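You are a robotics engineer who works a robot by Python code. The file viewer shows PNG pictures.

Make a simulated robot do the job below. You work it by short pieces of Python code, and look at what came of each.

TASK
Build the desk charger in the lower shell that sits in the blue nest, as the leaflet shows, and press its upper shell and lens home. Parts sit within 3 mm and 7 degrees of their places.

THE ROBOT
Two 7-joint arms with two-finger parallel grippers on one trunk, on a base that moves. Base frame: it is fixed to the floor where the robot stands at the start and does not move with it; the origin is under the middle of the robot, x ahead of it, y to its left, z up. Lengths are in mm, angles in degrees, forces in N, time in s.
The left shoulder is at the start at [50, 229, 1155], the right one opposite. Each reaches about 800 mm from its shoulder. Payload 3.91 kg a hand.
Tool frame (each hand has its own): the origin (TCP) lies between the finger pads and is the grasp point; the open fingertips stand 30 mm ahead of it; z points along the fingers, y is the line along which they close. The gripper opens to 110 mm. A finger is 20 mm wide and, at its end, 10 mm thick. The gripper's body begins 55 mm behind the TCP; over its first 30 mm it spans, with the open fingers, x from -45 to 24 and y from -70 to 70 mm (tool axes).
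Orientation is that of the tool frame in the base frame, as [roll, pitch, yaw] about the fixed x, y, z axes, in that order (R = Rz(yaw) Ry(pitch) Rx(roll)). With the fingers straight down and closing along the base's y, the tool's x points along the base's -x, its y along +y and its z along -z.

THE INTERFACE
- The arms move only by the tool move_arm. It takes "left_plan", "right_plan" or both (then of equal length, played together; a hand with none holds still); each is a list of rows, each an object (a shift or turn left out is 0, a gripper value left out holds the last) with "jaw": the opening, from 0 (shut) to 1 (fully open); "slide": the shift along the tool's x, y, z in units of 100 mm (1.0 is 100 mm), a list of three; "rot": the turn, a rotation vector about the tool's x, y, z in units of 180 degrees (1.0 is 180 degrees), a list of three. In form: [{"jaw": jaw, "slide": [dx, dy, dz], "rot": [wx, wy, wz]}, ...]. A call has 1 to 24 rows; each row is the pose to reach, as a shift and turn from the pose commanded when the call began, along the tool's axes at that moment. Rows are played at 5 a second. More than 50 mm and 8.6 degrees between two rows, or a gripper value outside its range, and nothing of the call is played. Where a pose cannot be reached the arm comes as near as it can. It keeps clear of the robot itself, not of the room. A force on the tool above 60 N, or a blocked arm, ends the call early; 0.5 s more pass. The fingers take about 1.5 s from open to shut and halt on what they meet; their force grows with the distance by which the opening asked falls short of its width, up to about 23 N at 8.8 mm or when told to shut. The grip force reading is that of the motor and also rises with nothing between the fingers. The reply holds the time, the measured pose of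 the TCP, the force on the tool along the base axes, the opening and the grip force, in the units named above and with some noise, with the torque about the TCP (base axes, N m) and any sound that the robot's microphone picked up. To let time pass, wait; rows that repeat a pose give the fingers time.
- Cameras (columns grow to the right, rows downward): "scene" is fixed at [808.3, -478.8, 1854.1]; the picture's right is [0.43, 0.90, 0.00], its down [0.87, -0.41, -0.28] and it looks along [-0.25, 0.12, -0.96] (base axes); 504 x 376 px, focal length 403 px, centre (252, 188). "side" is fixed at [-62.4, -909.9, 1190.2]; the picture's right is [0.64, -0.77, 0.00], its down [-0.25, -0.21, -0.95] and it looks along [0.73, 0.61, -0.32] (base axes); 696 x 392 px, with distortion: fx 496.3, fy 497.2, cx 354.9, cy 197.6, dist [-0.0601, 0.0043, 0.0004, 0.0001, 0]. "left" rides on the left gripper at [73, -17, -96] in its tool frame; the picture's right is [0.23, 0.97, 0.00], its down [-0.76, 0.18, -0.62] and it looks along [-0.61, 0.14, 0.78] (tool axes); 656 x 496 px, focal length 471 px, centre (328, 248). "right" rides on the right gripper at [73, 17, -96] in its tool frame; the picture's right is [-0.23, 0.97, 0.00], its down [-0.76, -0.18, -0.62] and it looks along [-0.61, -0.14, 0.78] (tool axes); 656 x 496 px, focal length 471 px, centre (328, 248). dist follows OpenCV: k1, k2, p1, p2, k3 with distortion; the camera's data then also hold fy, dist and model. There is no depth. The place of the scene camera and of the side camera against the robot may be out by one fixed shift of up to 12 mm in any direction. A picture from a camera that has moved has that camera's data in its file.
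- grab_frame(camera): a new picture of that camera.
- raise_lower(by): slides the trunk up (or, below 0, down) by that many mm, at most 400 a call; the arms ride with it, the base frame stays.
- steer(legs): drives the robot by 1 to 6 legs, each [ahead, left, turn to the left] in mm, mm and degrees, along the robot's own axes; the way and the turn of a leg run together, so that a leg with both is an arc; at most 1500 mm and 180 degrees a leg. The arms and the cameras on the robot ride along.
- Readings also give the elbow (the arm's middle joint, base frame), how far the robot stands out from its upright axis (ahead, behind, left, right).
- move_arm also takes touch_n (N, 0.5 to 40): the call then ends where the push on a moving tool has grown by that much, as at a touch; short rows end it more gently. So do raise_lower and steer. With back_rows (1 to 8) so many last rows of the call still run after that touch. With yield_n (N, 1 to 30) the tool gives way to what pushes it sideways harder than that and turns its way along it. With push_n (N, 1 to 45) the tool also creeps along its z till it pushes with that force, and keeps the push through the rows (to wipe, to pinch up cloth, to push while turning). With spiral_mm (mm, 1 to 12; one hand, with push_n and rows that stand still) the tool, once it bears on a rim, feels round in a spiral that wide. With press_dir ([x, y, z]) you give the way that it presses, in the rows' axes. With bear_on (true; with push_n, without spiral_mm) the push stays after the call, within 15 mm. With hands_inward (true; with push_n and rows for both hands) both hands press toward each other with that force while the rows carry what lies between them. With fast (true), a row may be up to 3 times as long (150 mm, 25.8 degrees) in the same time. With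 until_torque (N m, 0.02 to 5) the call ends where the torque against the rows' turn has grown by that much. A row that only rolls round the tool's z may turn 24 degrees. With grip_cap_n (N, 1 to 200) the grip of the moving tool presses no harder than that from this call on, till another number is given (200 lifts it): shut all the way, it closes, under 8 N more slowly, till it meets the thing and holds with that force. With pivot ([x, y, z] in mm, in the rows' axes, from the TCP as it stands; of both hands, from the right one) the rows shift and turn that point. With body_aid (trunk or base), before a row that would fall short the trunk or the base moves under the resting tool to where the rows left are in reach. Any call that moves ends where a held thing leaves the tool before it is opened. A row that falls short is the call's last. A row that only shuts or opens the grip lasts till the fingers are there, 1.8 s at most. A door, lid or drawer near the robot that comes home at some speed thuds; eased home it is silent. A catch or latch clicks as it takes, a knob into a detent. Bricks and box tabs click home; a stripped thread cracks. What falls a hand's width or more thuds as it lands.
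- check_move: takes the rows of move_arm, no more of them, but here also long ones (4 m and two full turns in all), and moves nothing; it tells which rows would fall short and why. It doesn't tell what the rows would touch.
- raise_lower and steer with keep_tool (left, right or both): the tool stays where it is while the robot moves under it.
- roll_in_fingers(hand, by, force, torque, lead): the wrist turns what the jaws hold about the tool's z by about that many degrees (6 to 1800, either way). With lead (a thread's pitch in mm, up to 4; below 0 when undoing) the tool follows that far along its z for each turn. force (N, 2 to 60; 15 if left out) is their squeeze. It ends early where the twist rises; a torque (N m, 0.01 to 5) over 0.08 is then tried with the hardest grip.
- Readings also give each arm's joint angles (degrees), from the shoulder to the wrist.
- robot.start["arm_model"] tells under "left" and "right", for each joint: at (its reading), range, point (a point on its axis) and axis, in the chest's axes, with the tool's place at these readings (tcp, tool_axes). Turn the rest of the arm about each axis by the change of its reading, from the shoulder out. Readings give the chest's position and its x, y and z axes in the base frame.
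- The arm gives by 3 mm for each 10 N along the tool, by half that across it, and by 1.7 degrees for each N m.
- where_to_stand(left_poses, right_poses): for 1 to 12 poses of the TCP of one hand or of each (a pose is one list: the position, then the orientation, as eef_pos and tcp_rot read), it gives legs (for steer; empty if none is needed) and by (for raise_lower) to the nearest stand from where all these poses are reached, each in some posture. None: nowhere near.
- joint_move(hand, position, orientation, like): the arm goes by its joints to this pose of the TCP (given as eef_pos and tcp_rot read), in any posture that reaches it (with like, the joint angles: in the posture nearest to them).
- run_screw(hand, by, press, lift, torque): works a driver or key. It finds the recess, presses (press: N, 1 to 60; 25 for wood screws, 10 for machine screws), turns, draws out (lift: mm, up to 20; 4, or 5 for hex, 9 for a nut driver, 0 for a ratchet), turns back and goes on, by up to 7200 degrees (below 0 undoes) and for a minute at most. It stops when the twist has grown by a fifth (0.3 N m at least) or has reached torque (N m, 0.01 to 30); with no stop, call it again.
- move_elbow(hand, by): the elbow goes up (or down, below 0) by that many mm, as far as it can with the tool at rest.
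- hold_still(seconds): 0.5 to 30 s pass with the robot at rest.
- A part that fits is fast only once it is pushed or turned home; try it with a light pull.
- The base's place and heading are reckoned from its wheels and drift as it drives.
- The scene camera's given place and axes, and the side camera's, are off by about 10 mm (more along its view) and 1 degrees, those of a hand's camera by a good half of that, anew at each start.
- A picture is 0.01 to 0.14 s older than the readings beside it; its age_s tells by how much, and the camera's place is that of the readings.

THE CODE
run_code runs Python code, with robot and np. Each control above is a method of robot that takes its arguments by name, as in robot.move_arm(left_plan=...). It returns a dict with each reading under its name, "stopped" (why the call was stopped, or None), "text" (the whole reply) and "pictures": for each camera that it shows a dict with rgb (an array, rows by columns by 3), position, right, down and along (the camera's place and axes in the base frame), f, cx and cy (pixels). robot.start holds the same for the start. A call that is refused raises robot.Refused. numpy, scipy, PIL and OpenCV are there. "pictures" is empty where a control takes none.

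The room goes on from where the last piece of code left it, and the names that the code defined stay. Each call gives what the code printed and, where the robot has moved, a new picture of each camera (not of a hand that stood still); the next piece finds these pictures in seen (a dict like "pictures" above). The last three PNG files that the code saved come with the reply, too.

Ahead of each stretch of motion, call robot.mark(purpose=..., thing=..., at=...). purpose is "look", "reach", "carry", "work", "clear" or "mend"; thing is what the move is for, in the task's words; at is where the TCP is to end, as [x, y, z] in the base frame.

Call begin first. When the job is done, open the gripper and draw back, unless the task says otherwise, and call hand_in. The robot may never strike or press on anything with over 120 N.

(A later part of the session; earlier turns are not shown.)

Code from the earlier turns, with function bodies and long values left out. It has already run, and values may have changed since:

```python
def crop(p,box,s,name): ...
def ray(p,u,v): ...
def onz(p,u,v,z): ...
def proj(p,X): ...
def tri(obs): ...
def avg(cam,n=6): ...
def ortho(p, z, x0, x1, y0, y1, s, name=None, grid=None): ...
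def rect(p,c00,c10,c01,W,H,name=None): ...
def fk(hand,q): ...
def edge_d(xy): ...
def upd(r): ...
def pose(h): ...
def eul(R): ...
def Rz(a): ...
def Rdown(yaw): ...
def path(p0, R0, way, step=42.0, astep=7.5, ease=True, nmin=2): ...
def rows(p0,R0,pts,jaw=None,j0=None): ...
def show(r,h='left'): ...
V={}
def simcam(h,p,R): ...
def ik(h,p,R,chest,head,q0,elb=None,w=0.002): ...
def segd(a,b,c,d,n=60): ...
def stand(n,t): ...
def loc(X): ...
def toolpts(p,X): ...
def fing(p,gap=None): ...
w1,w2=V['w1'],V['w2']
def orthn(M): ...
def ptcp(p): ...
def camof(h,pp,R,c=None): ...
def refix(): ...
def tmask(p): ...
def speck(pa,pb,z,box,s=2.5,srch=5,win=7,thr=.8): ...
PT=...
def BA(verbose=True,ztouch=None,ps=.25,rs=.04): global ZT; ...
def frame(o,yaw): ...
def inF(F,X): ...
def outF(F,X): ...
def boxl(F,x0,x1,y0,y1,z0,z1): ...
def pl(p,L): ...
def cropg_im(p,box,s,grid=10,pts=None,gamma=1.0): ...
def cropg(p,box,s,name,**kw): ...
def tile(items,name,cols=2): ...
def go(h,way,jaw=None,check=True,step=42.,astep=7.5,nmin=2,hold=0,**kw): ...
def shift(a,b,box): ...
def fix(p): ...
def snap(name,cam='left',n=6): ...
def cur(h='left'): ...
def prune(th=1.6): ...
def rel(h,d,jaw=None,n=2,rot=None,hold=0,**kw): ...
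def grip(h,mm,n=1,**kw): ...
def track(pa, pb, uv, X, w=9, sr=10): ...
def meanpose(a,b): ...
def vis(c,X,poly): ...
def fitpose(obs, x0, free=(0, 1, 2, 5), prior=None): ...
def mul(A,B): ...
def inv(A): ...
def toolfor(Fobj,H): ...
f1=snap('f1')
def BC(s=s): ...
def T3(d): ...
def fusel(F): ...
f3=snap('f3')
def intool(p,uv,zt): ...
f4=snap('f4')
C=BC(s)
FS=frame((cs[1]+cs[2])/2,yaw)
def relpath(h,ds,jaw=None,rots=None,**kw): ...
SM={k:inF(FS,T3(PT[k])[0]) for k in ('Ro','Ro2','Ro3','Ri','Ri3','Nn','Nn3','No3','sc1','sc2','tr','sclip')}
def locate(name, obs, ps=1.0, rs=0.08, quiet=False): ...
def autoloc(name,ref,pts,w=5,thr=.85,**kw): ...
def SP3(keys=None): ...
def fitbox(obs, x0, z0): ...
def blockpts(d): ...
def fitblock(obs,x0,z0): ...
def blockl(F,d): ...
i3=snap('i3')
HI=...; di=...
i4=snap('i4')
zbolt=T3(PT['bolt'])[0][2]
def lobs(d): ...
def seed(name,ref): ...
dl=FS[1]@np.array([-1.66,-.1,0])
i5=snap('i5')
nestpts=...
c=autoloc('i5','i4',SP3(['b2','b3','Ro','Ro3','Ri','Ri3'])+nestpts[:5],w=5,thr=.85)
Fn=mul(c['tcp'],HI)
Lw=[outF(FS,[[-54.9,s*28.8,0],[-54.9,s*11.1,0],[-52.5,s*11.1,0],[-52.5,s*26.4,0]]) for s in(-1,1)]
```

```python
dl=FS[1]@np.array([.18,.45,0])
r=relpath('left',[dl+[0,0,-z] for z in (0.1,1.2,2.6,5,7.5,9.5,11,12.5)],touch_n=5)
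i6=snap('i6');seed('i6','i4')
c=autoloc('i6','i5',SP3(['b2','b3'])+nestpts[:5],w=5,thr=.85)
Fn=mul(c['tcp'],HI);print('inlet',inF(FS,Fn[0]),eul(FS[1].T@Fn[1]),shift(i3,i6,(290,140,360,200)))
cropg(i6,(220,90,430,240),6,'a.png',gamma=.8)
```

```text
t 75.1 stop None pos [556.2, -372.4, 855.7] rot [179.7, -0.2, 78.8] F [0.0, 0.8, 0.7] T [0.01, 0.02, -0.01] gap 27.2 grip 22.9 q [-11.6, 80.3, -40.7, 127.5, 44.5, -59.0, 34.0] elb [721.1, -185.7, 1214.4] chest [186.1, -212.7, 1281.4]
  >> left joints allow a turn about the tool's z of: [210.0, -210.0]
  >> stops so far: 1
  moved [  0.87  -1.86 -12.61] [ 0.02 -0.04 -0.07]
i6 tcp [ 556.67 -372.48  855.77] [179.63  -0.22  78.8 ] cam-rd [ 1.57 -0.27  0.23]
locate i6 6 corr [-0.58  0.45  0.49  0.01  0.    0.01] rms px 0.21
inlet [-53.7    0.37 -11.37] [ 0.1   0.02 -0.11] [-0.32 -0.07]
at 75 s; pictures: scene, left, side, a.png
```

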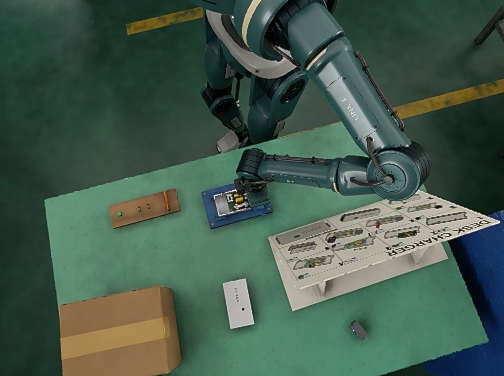

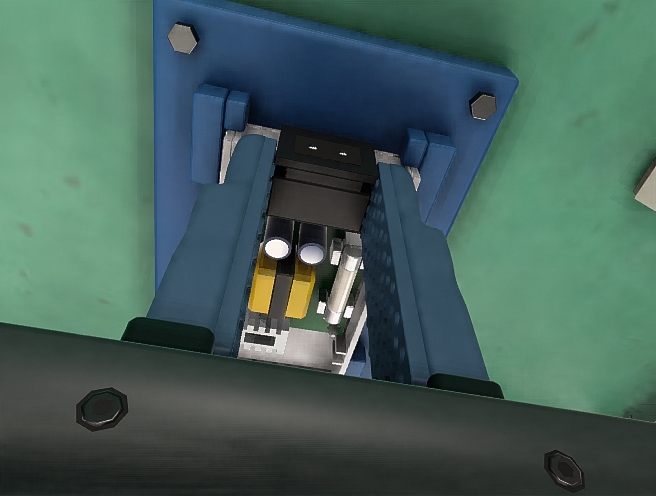

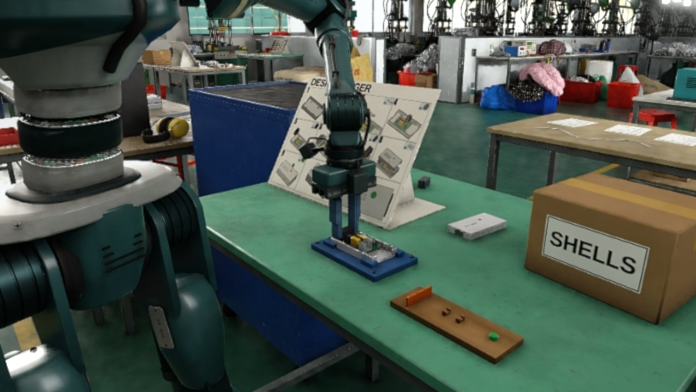

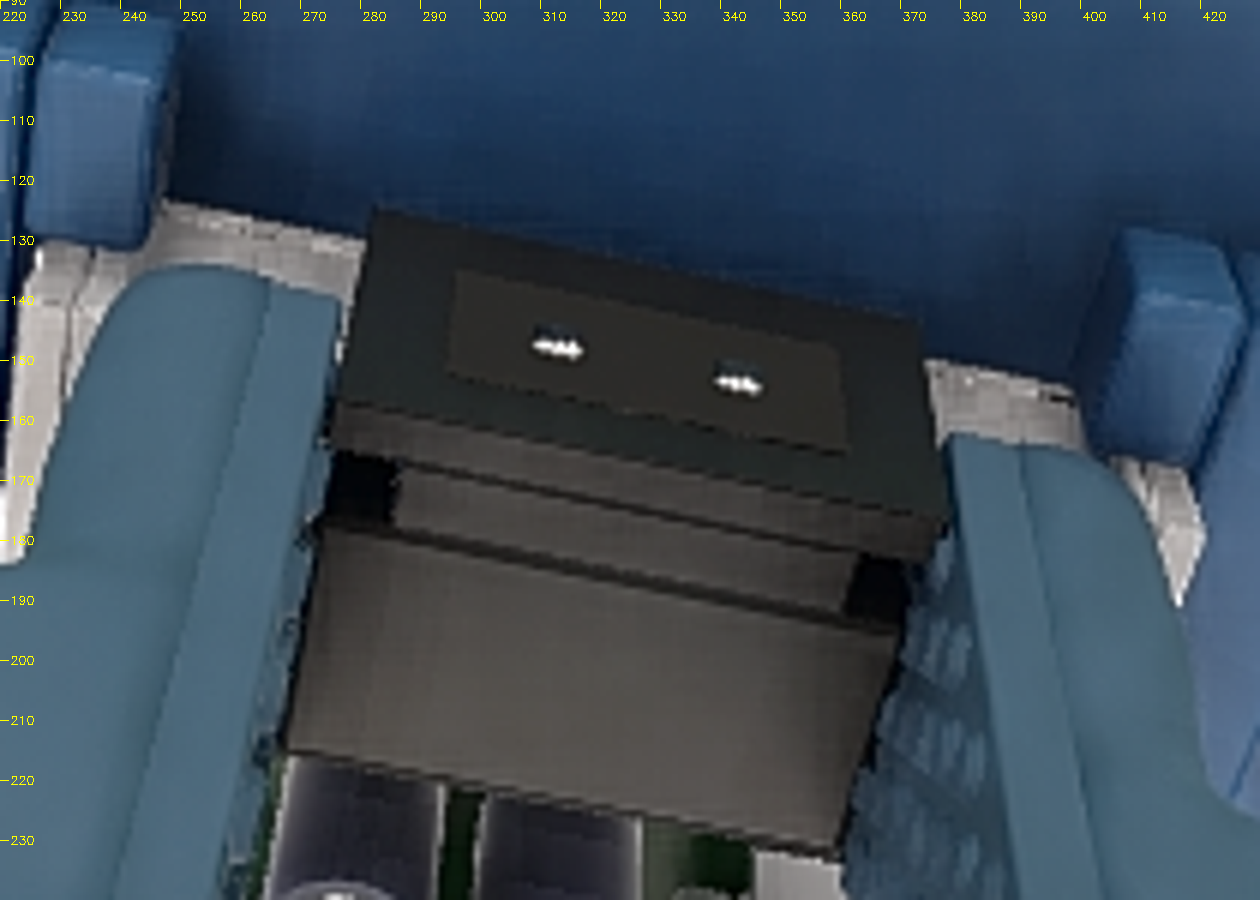

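```python
r=relpath('left',[[0,0,-z] for z in (.8,1.6,2.4,3.2,4)],touch_n=6)
i7=snap('i7');seed('i7','i4')
c=autoloc('i7','i6',SP3(['b2','b3'])+nestpts[:5],w=5,thr=.85)
Fn=mul(c['tcp'],HI);print('inlet',inF(FS,Fn[0]),'tips',inF(FS,c['tcp'][0])[2]-30,shift(i3,i7,(290,140,360,200)))
print('floor',inF(FS,tri([(C['f4'],135.0,131.3),(C['f8'],*proj(C['f8'],onz(C['f4'],135.0,131.3,FS[0][2]-11.6))[0])])[0]))
for z in (-11,-12,-13): print(z,inF(FS,onz(C['f4'],135.0,131.3,FS[0][2]+z)))
```

```text
t 76.5 stop stopped in row 4 (left hand): the force on the tool changed by as much as was asked; the commanded pose now lies on the row's line, as far along as the tool got pos [555.9, -372.3, 855.5] rot [179.7, -0.2, 78.8] F [0.1, -0.7, 0.2] T [0.01, -0.01, 0.0] gap 27.2 grip 22.7 q [-11.6, 80.3, -40.7, 127.5, 44.4, -59.1, 34.0] elb [719.8, -186.6, 1213.5] chest [186.1, -212.6, 1281.3]
  >> left joints allow a turn about the tool's z of: [210.0, -210.0]
  >> stops so far: 1
  >> stopped in row 4 (left hand): the force on the tool changed by as much as was asked; the commanded pose now lies on the row's line, as far along as the tool got
  moved [-0.29  0.1  -0.23] [-0.   -0.01  0.  ]
i7 tcp [ 556.38 -372.38  855.54] [179.63  -0.22  78.8 ] cam-rd [ 1.6  -0.28  0.14]
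locate i7 6 corr [-0.62  0.48  0.63  0.    0.    0.01] rms px 0.23
inlet [-53.76   0.04 -11.46] tips 0.8064788966705692 [-0.42 -0.14]
floor [ 52.65  26.9  -11.6 ]
-11 [ 52.46  26.58 -11.  ]
-12 [ 52.78  27.12 -12.  ]
-13 [ 53.11  27.66 -13.  ]
at 76 s; pictures: scene, side
```

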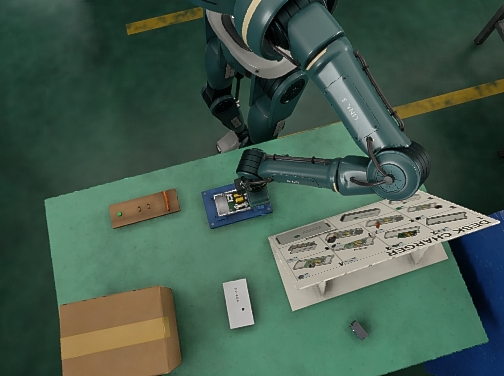

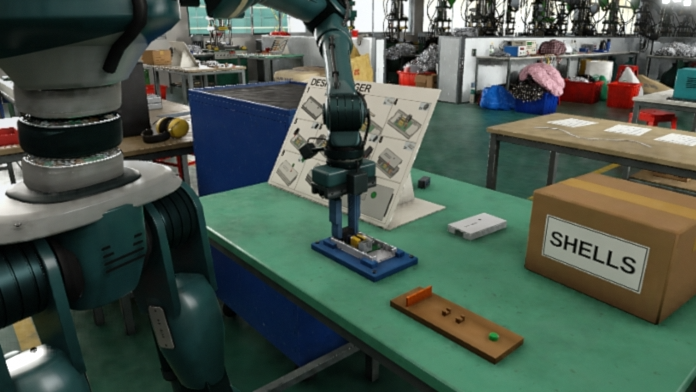

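```python
robot.mark(purpose='clear',thing='mains inlet',at=[556.,-372.,893.])
r=upd(robot.move_arm(left_plan=[{'jaw':33/110},{'slide':[0,0,-.03]},{'slide':[0,0,-.15]},{'slide':[0,0,-.30]},{'slide':[0,0,-.38]}]));show(r)
i8=snap('i8')
cropg(i8,(200,20,480,260),4.6,'a.png',gamma=.7)
tile([(f3,(530,115,590,175),10,dict(gamma=.8)),(f3,(455,240,515,300),10,dict(gamma=.8)),(f1,(470,110,530,170),10,dict(gamma=.8)),(w1,(245,10,305,70),10,dict(gamma=.8))],'b.png')
```

```text
t 78.2 stop None pos [555.0, -372.0, 893.7] rot [179.7, -0.2, 78.8] F [0.4, 0.0, -0.4] T [0.01, 0.02, 0.01] gap 33.4 grip 0.0 q [-11.0, 87.3, -38.8, 133.5, 48.8, -58.9, 36.7] elb [726.3, -194.1, 1252.2] chest [186.2, -212.7, 1281.4]
  >> left joints allow a turn about the tool's z of: [210.0, -130.0]
  >> stops so far: 1
i8 tcp [ 555.24 -372.42  894.14] [179.66  -0.2   78.81] cam-rd [ 0.81 -1.41  1.46]
at 78 s; pictures: scene, left, side, a.png, b.png
```

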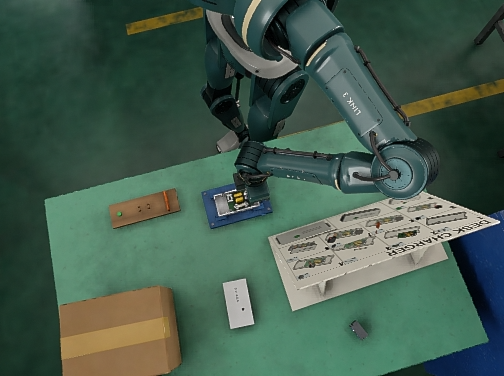

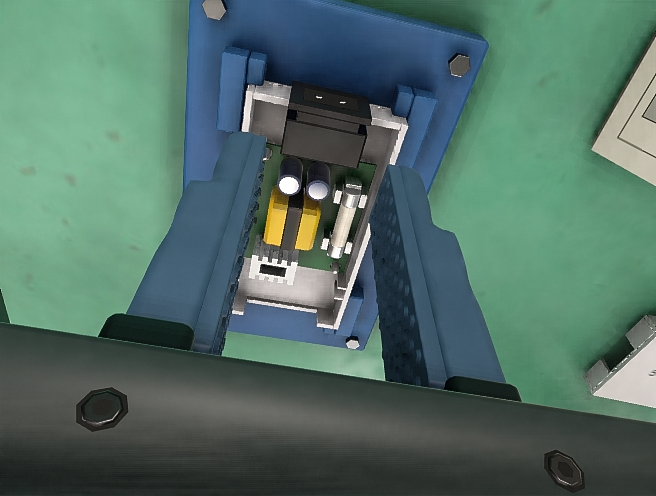

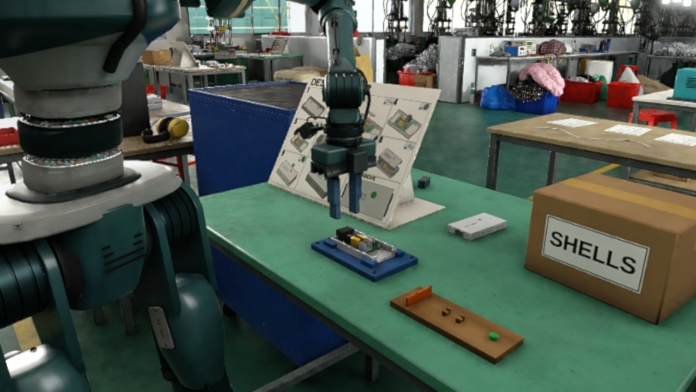

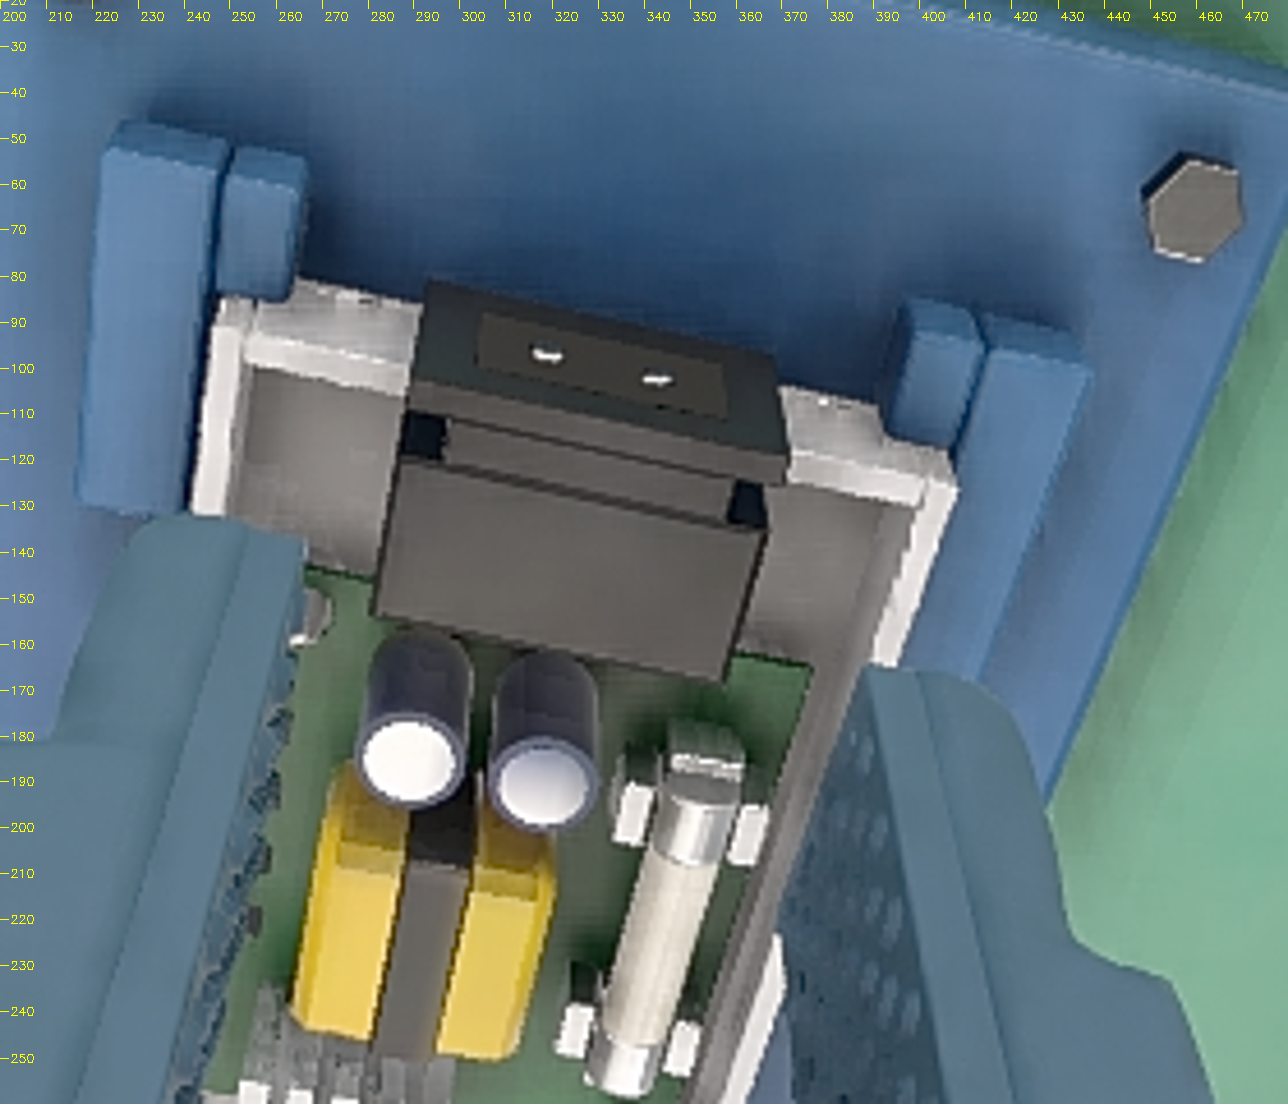

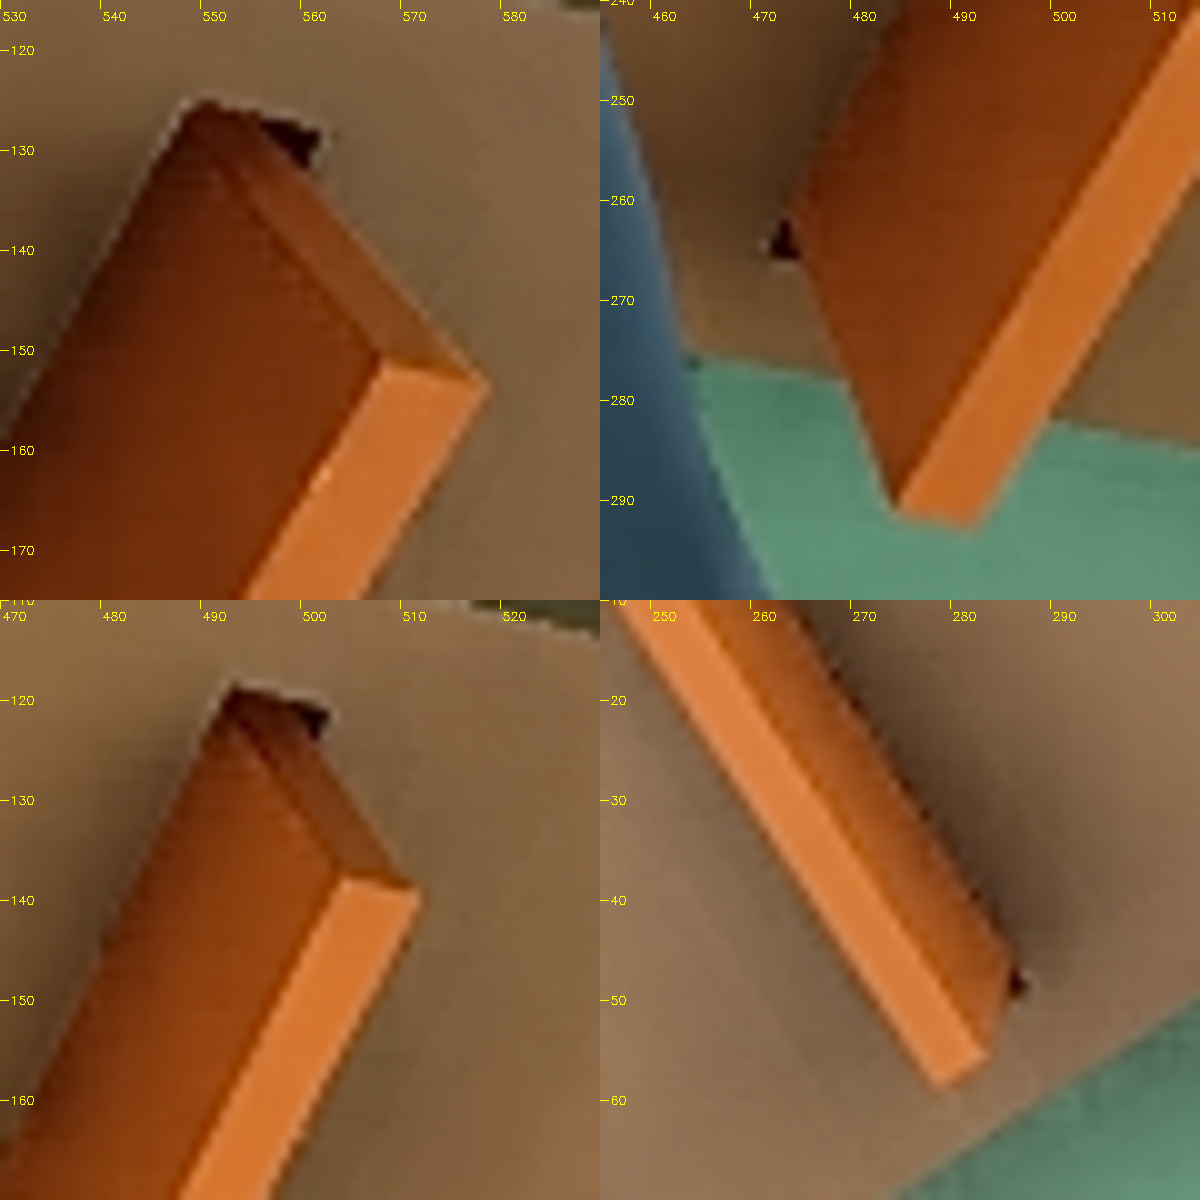

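```python
bc=tri([(C['f1'],498,252.5),(C['w1'],335,29.5)]);print('board corner',bc);zw=bc[0][2]
pts=[T3(PT['crL'])[0],T3(PT['crR'])[0],bc[0],onz(C['f1'],571,123,zw),onz(C['f1'],84,171,zw),onz(C['f1'],146.5,117,zw+8),onz(C['f1'],497,121,zw)]
for n in('f2','f3'): autoloc(n,'f1',pts,w=6)
N1=tri([(C['f3'],568.4,151.1),(C['f1'],504.3,137.4)]);N2=tri([(C['f3'],579.2,153.3),(C['f1'],512.2,139.1)])
F1=tri([(C['f3'],484.4,291.8),(C['w1'],279,59.4)]);F2=tri([(C['f3'],492.3,293),(C['w1'],283.9,55.3)])
print(N1,N2,F1,F2)
zt=(F1[0][2]+F2[0][2])/2
X=np.array([onz(C['f3'],*q,zt) for q in ((568.4,151.1),(579.2,153.3),(484.4,291.8),(492.3,293))]);print(X)
a,b=X[:2].mean(0),X[2:].mean(0);FR=frame((a+b)/2,np.degrees(np.arctan2(*(b-a)[1::-1])));print(FR[0],eul(FR[1]),np.linalg.norm(a-b),inF(FR,X))
print('slot',inF(FR,[onz(C['f3'],*q,zw) for q in ((549.5,124.8),(562.3,128),(471.5,265.7))]))
```

```text
board corner (array([ 501.2 , -563.97,  809.86]), [0.23, 0.23])
locate f2 7 corr [ 0.39 -0.43  0.14  0.03  0.03 -0.01] rms px 0.32
locate f3 4 corr [-0.04 -0.58  0.62 -0.    0.01  0.03] rms px 0.16
(array([ 439.77, -582.44,  823.42]), [0.03, 0.03]) (array([ 439.92, -579.81,  824.13]), [0.01, 0.01]) (array([ 490.79, -591.8 ,  823.76]), [0.1, 0.1]) (array([ 491.23, -588.83,  823.49]), [0.31, 0.31])
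[[ 439.7  -582.55  823.62]
 [ 440.18 -579.51  823.62]
 [ 491.01 -591.79  823.62]
 [ 491.39 -589.07  823.62]]
[ 465.57 -585.73  823.62] [  0.     0.   -10.39] 52.115767381989755 [[-26.02  -1.54   0.  ]
 [-26.1    1.54   0.  ]
 [ 26.11  -1.37   0.  ]
 [ 26.     1.37   0.  ]]
slot [[-27.14  -2.25 -13.77]
 [-27.11   1.75 -13.77]
 [ 26.8   -2.31 -13.77]]
at 78 s; pictures: none, as the robot has not moved
```

```python
R=Rdown(-10.4);tg=outF(FR,[12.2,0,30+8])
robot.mark(purpose='reach',thing='barrier',at=[float(tg[0]),float(tg[1]),847.])
r=go('left',[(tg+[6,16,16],Rdown(-18)),(tg,R)],jaw=15,step=36,hold=1)
b1=snap('b1')
cropg(b1,(230,0,430,260),5,'a.png',gamma=.8,pts=pl(b1,boxl(FR,-26.05,26.05,-1.5,1.5,-13.7,0)))
```

```text
t 81.6 stop None pos [478.6, -586.4, 860.8] rot [-179.9, 0.3, 169.6] F [0.3, 0.0, 0.3] T [0.02, 0.03, 0.0] gap 15.6 grip 0.1 q [18.8, 31.9, -33.0, 98.6, 36.6, -96.8, 103.7] elb [589.8, -308.3, 1030.5] chest [186.2, -212.7, 1281.4]
  >> left joints allow a turn about the tool's z of: [300.0, -100.0]
  >> stops so far: 1
  err [ 1.19  1.33 -0.41] [-0.17 -0.28 -0.  ]
b1 tcp [ 478.76 -586.6   861.21] [-179.89    0.3   169.6 ] cam-rd [ 0.54 -0.67  1.36]
at 82 s; pictures: scene, left, side, a.png
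```

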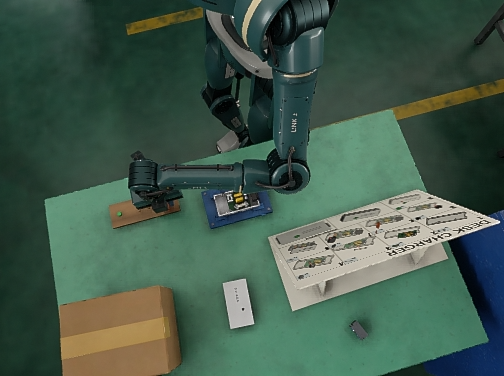

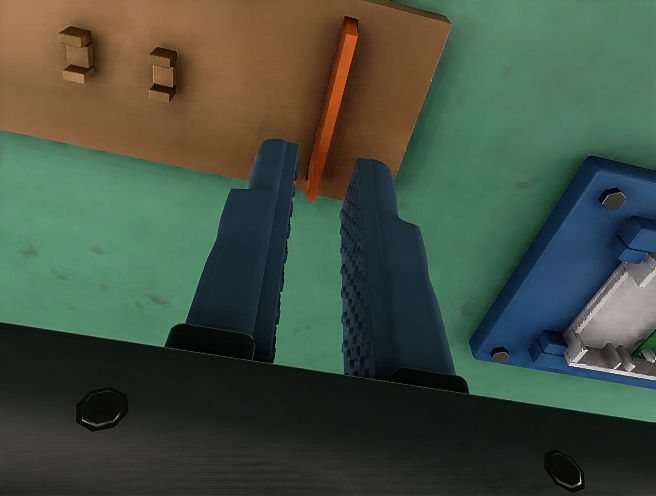

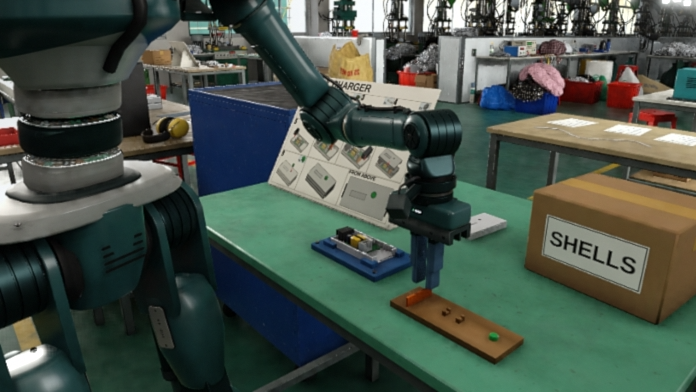

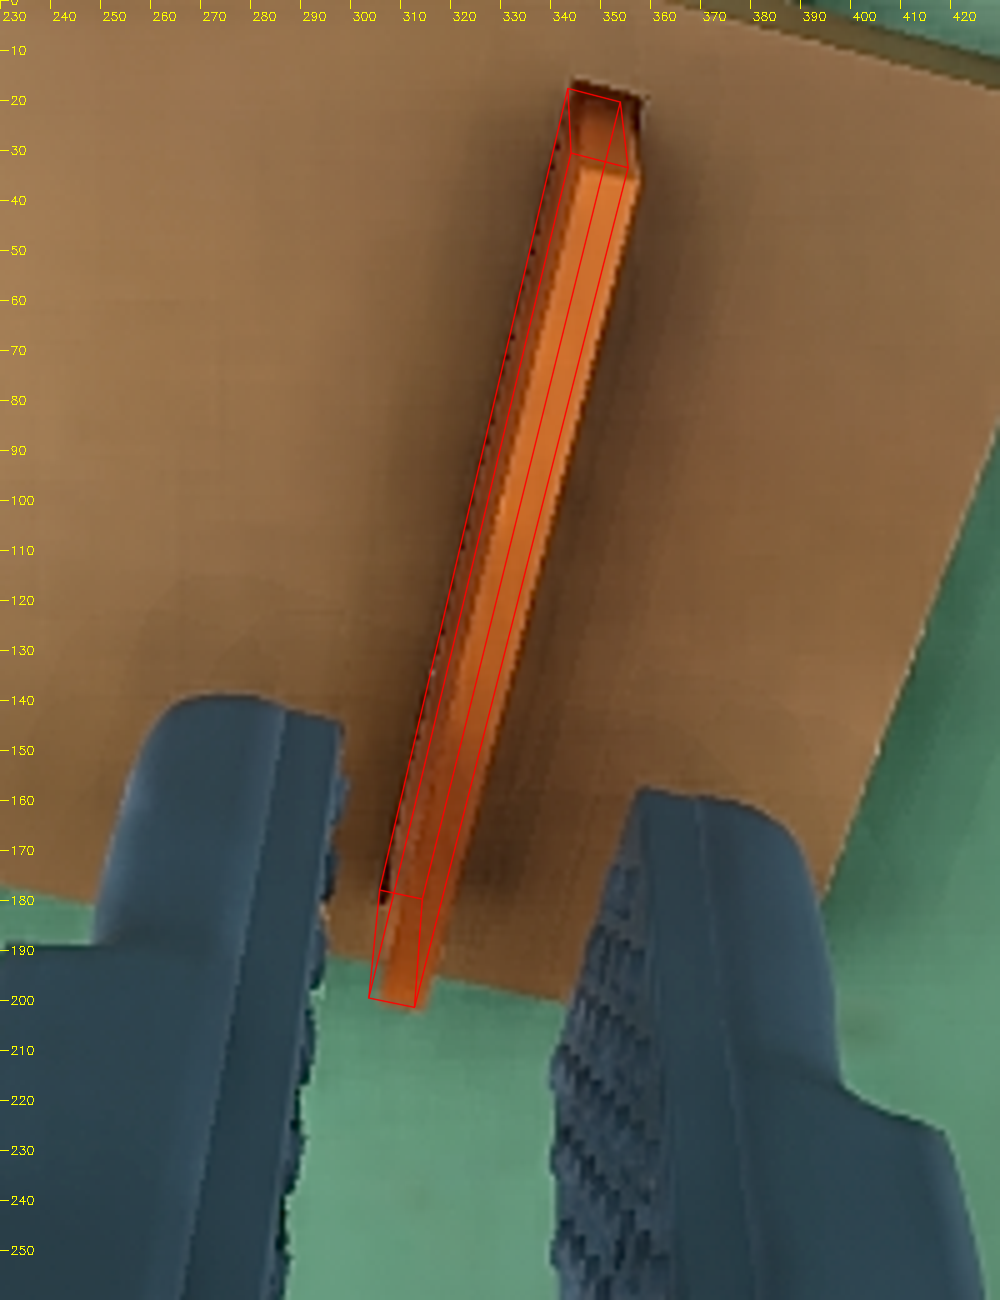

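```python
pts=[T3(PT['crL'])[0],T3(PT['crR'])[0],onz(C['f1'],571,123,zw),onz(C['f1'],497,121,zw),outF(FS,SM['b1']),outF(FS,[66,36,-6])]
c=autoloc('b1','f1',pts,w=6,thr=.75)
ob=[(c,(-1,-1,1),(346,33)),(c,(-1,1,1),(358,35.6)),(c,(1,-1,1),(306,200)),(c,(1,1,1),(315,202))]
ob+=[(C['f3'],s,q) for s,q in zip(((-1,-1,1),(-1,1,1),(1,-1,1),(1,1,1)),((568.4,151.1),(579.2,153.3),(484.4,291.8),(492.3,293)))]
ob+=[(C['f1'],(-1,-1,1),(504.3,137.4)),(C['f1'],(-1,1,1),(512.2,139.1)),(C['w1'],(1,-1,1),(279,59.4)),(C['w1'],(1,1,1),(283.9,55.3))]
FRb,dr=fitbox(ob,[465.5,-585.7,-10.4,26,1.5,13.7],zw)
FR=frame(FRb[0]+[0,0,dr[2]],eul(FRb[1])[2])
d=outF(FR,[12.0,0,30-6.5])-c['tcp'][0];print(d,inF(FR,c['tcp'][0]))
r=relpath('left',[d*[.8,.8,.3],d*[1,1,.7],d,d],jaw=12)
b2=snap('b2')
cropg(b2,(270,0,390,230),5.5,'a.png',gamma=.8)
```

```text
locate b1 3 corr [-0.65 -0.82  0.28  0.01 -0.01 -0.04] rms px 0.19
box [ 465.34 -585.83  -10.31   25.94    1.52   13.97] rms 0.35
[ -0.97  -0.56 -14.16] [12.85  0.72 37.66]
t 82.6 stop None pos [476.2, -587.5, 847.0] rot [-179.9, 0.2, 169.6] F [-1.1, -0.7, -0.4] T [-0.02, -0.02, 0.02] gap 12.3 grip 0.0 q [18.5, 31.2, -33.6, 96.3, 35.6, -94.6, 103.0] elb [584.2, -310.7, 1032.3] chest [186.1, -212.7, 1281.4]
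  >> left joints allow a turn about the tool's z of: [300.0, -100.0]
  >> stops so far: 1
  moved [ -2.39  -1.41 -13.52] [0.   0.07 0.  ]
b2 tcp [ 476.37 -588.01  847.69] [-179.88    0.24  169.6 ] cam-rd [ 0.57 -1.68  2.31]
at 83 s; pictures: scene, left, side, a.png
```

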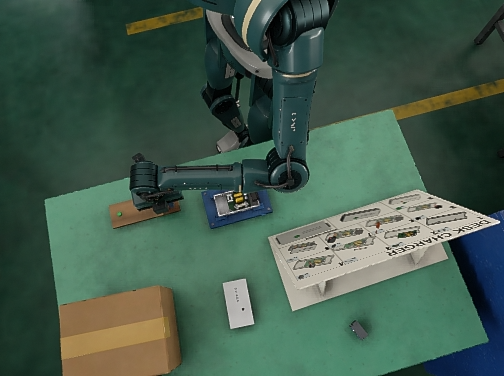

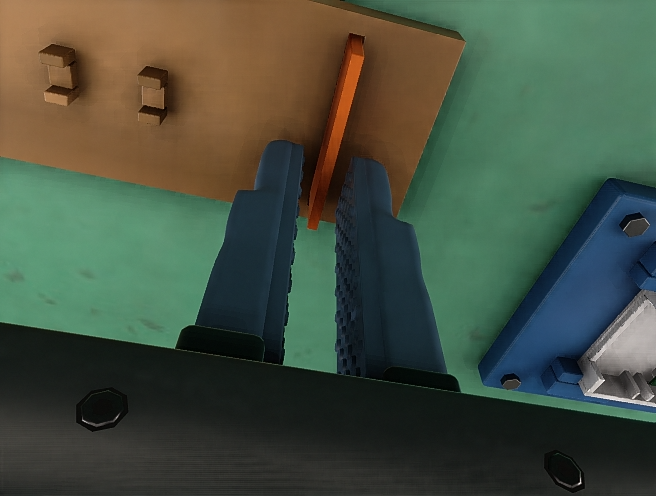

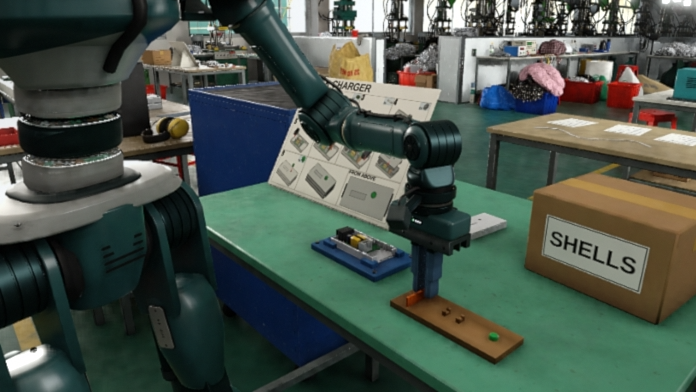

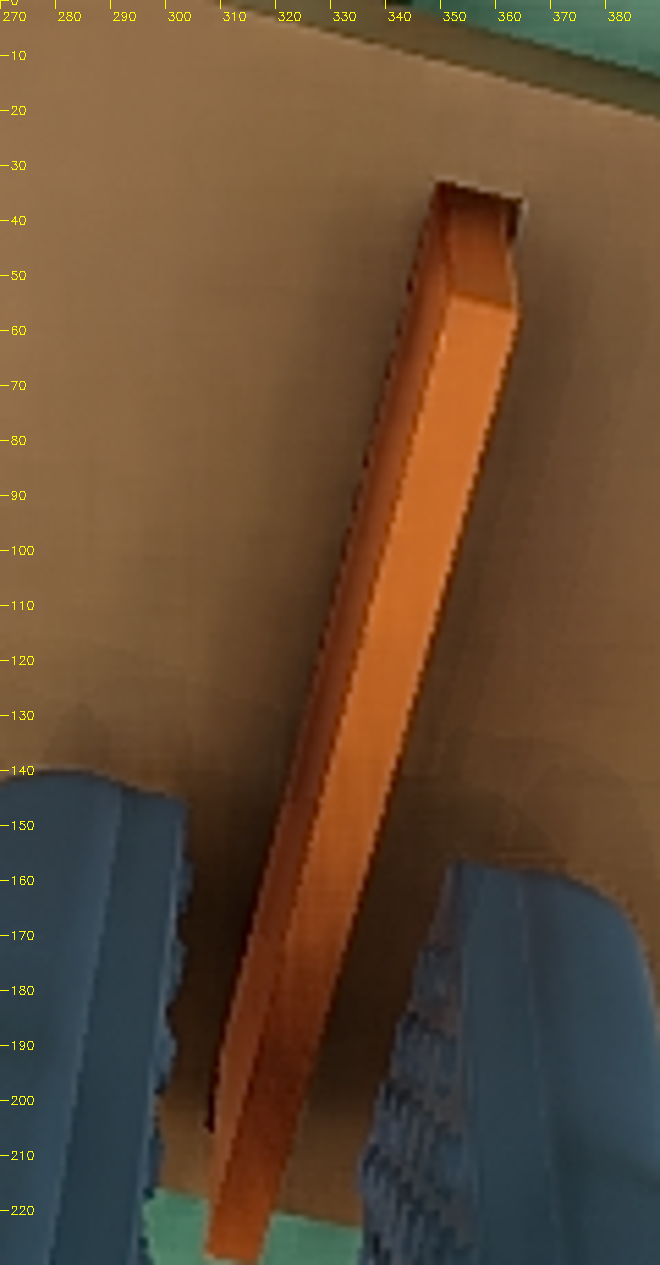

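```python
c0=camof('left',np.zeros(3),np.eye(3))
def barfit(uvs,L=25.97):
    ms=[[L,-1.5,0],[L,1.5,0],[-L,-1.5,0],[-L,1.5,0]]
    return fitpose([(c0,m,uv) for m,uv in zip(ms,uvs)],[12,0,23.5,0,0,0])
Hb=barfit(((351.8,53.1),(364.7,56.4),(307.3,228.5),(317.1,229.8)))
if abs(Hb[0][1])<.9:
    r=grip('left',0,grip_cap_n=22)
    b3=snap('b3')
    robot.mark(purpose='carry',thing='barrier',at=[552.5,-452.6,857.])
    r=relpath('left',[[0,0,z] for z in (2,6,14,26,34)])
    b4=snap('b4')
    tile([(b3,(290,0,390,240),5,dict(gamma=.8)),(b4,(290,0,390,240),5,dict(gamma=.8))],'a.png')
```

```text
fit [12.04  0.59 24.28  0.    0.   -0.02] rms px 0.21
t 83.2 stop None pos [476.2, -587.3, 846.7] rot [-180.0, 0.3, 169.5] F [0.0, 0.5, 0.1] T [0.05, -0.02, -0.01] gap 2.3 grip 22.9 q [18.4, 31.2, -33.6, 96.3, 35.6, -94.6, 103.0] elb [584.2, -310.7, 1032.3] chest [186.2, -212.6, 1281.4]
  >> left joints allow a turn about the tool's z of: [300.0, -100.0]
  >> stops so far: 1
b3 tcp [ 476.38 -587.79  847.4 ] [-179.94    0.29  169.54] cam-rd [ 0.59 -1.65  2.32]
t 84.6 stop None pos [477.9, -588.4, 882.3] rot [-179.9, 0.3, 169.6] F [-0.2, 0.2, 0.1] T [0.0, 0.0, 0.06] gap 1.8 grip 22.4 q [19.7, 32.1, -31.9, 101.1, 37.5, -100.1, 104.4] elb [589.4, -313.1, 1036.2] chest [186.1, -212.7, 1281.4]
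  >> left joints allow a turn about the tool's z of: [300.0, -100.0]
  >> stops so far: 1
  moved [ 1.37 -0.29 34.73] [-0.03  0.01  0.07]
b4 tcp [ 477.75 -588.08  882.13] [-179.91    0.29  169.61] cam-rd [-0.51  1.05 -0.58]
at 85 s; pictures: scene, left, side, a.png
```

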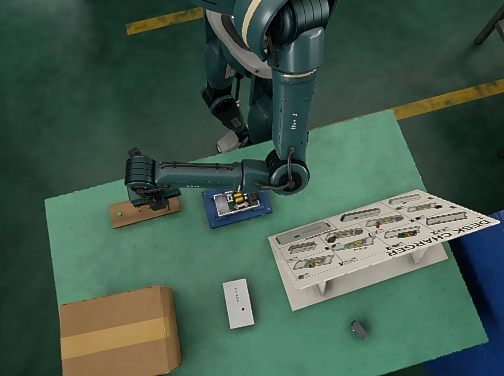

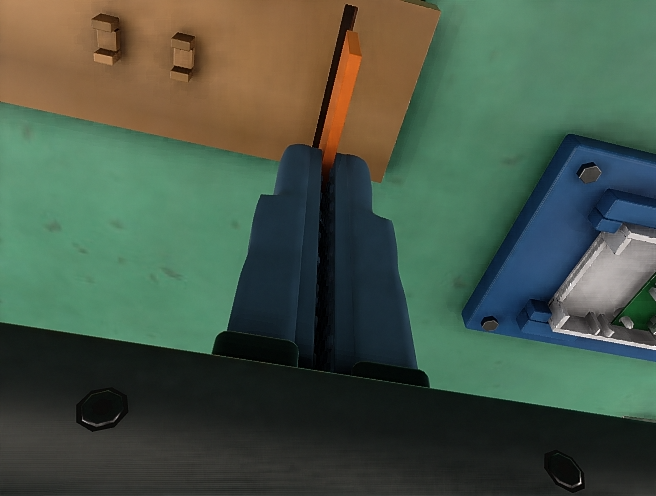

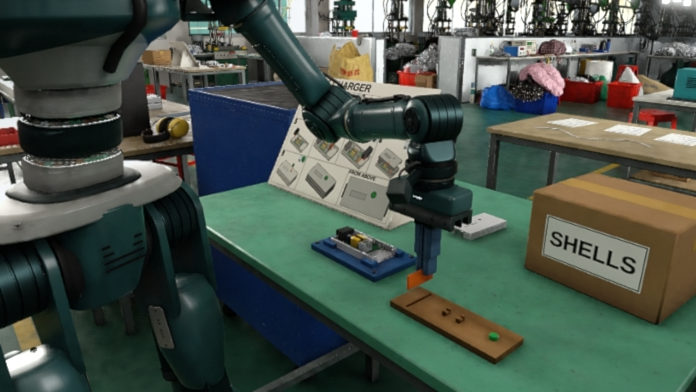

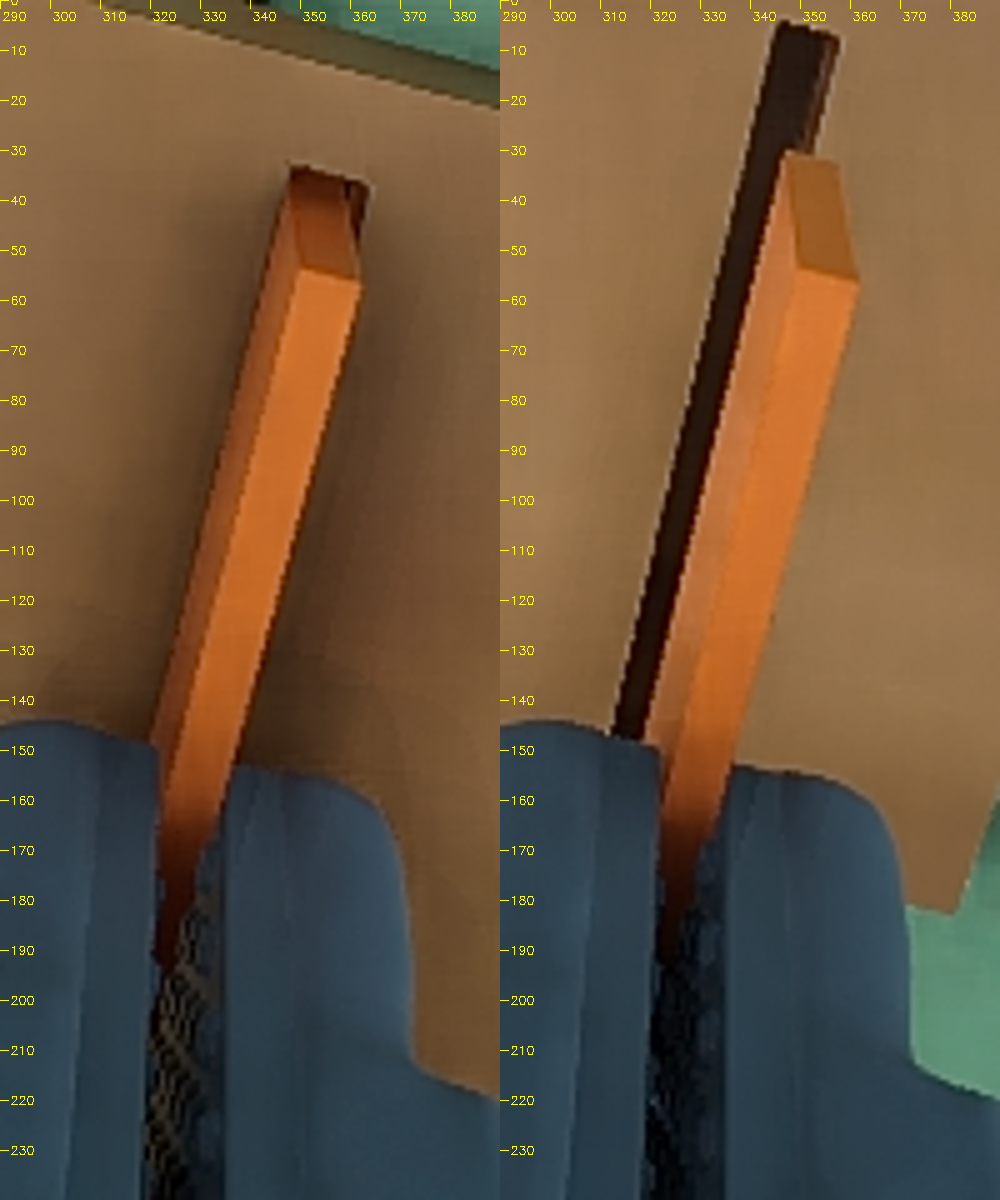

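```python
zt=24.28
top=np.mean([onz(c0,*q,zt) for q in ((349.4,53),(362.2,56.2))],0);print(top)
def onx(p,uv,x):
    o,d=ray(p,*uv);return o+d*(x-o[0])/d[0]
bot=np.mean([onx(c0,q,top[0]) for q in ((346.6,29.8),(357.2,32))],0);print(bot,'height',bot[2]-zt)
# barrier frame: origin at bottom centre, x along shell U (= -tool y), y along V (= -tool x)
HR=(np.array([top[0]-25.97,0,bot[2]]),np.array([[0,-1,0],[-1,0,0],[0,0,-1.]]).T)
Tg=toolfor((outF(FS,[31.03,0,5]),FS[1]),HR);print(Tg[0],eul(Tg[1]))
way=[(Tg[0]+[-6,-14,10],Tg[1]),Tg]
r=go('left',way,step=30,hold=1)
b5=snap('b5')
cropg(b5,(200,0,500,240),4.4,'a.png',gamma=.9)
```

```text
[37.9   0.01 24.28]
[37.9  -0.29 45.68] height 21.402560448766224
[ 552.74 -452.59  876.01] [-180.      0.    169.57]
t 86.4 stop None pos [550.9, -451.0, 876.1] rot [-179.9, -0.2, 169.5] F [1.2, 0.7, 0.0] T [-0.02, 0.03, 0.01] gap 1.8 grip 23.0 q [-11.3, 54.7, -15.8, 120.6, 46.1, -86.4, 104.6] elb [666.5, -174.2, 1097.0] chest [186.2, -212.7, 1281.4]
  >> left joints allow a turn about the tool's z of: [290.0, -120.0]
  >> stops so far: 1
  err [-1.68  1.31 -0.08] [-0.09  0.21 -0.02]
b5 tcp [ 551.06 -451.28  875.93] [-179.88   -0.19  169.55] cam-rd [ 0.54 -0.94 -0.57]
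at 86 s; pictures: scene, left, side, a.png
```

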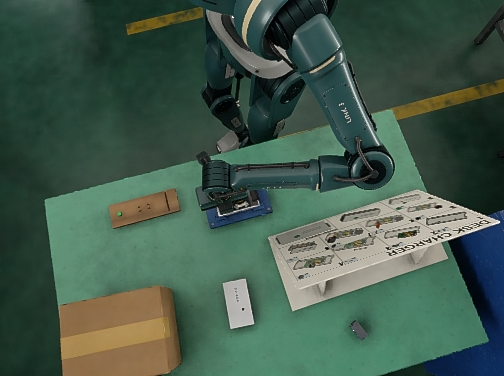

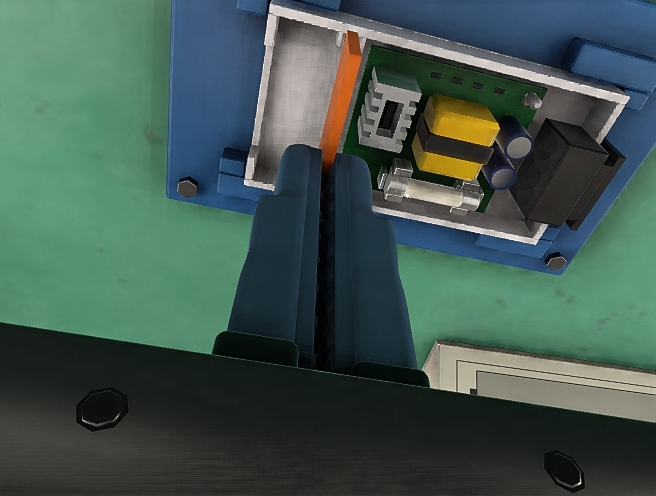

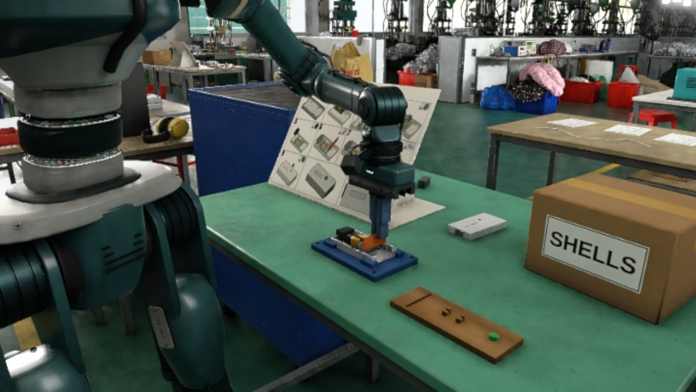

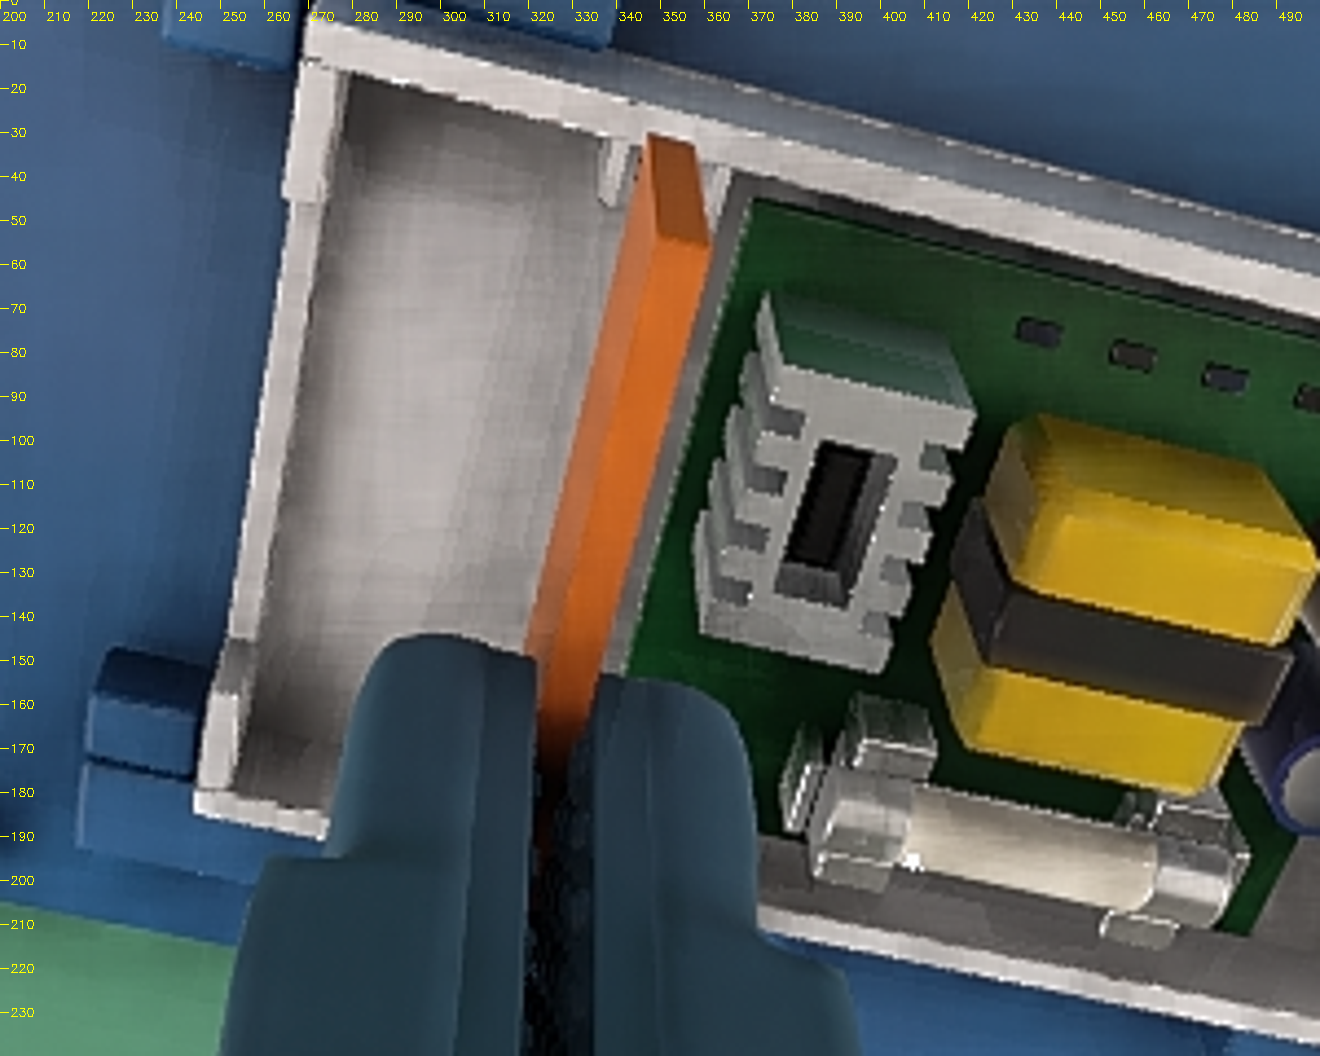

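```python
tile([(b5,(262,0,302,30),15,dict(gamma=1.3)),(b5,(328,18,378,58),12,dict(gamma=1.3)),(b5,(172,168,272,205),6,dict(gamma=1)),(b5,(520,228,580,278),9),(b5,(600,80,645,115),12)],'a.png')
```

```text
at 86 s; pictures: a.png
```

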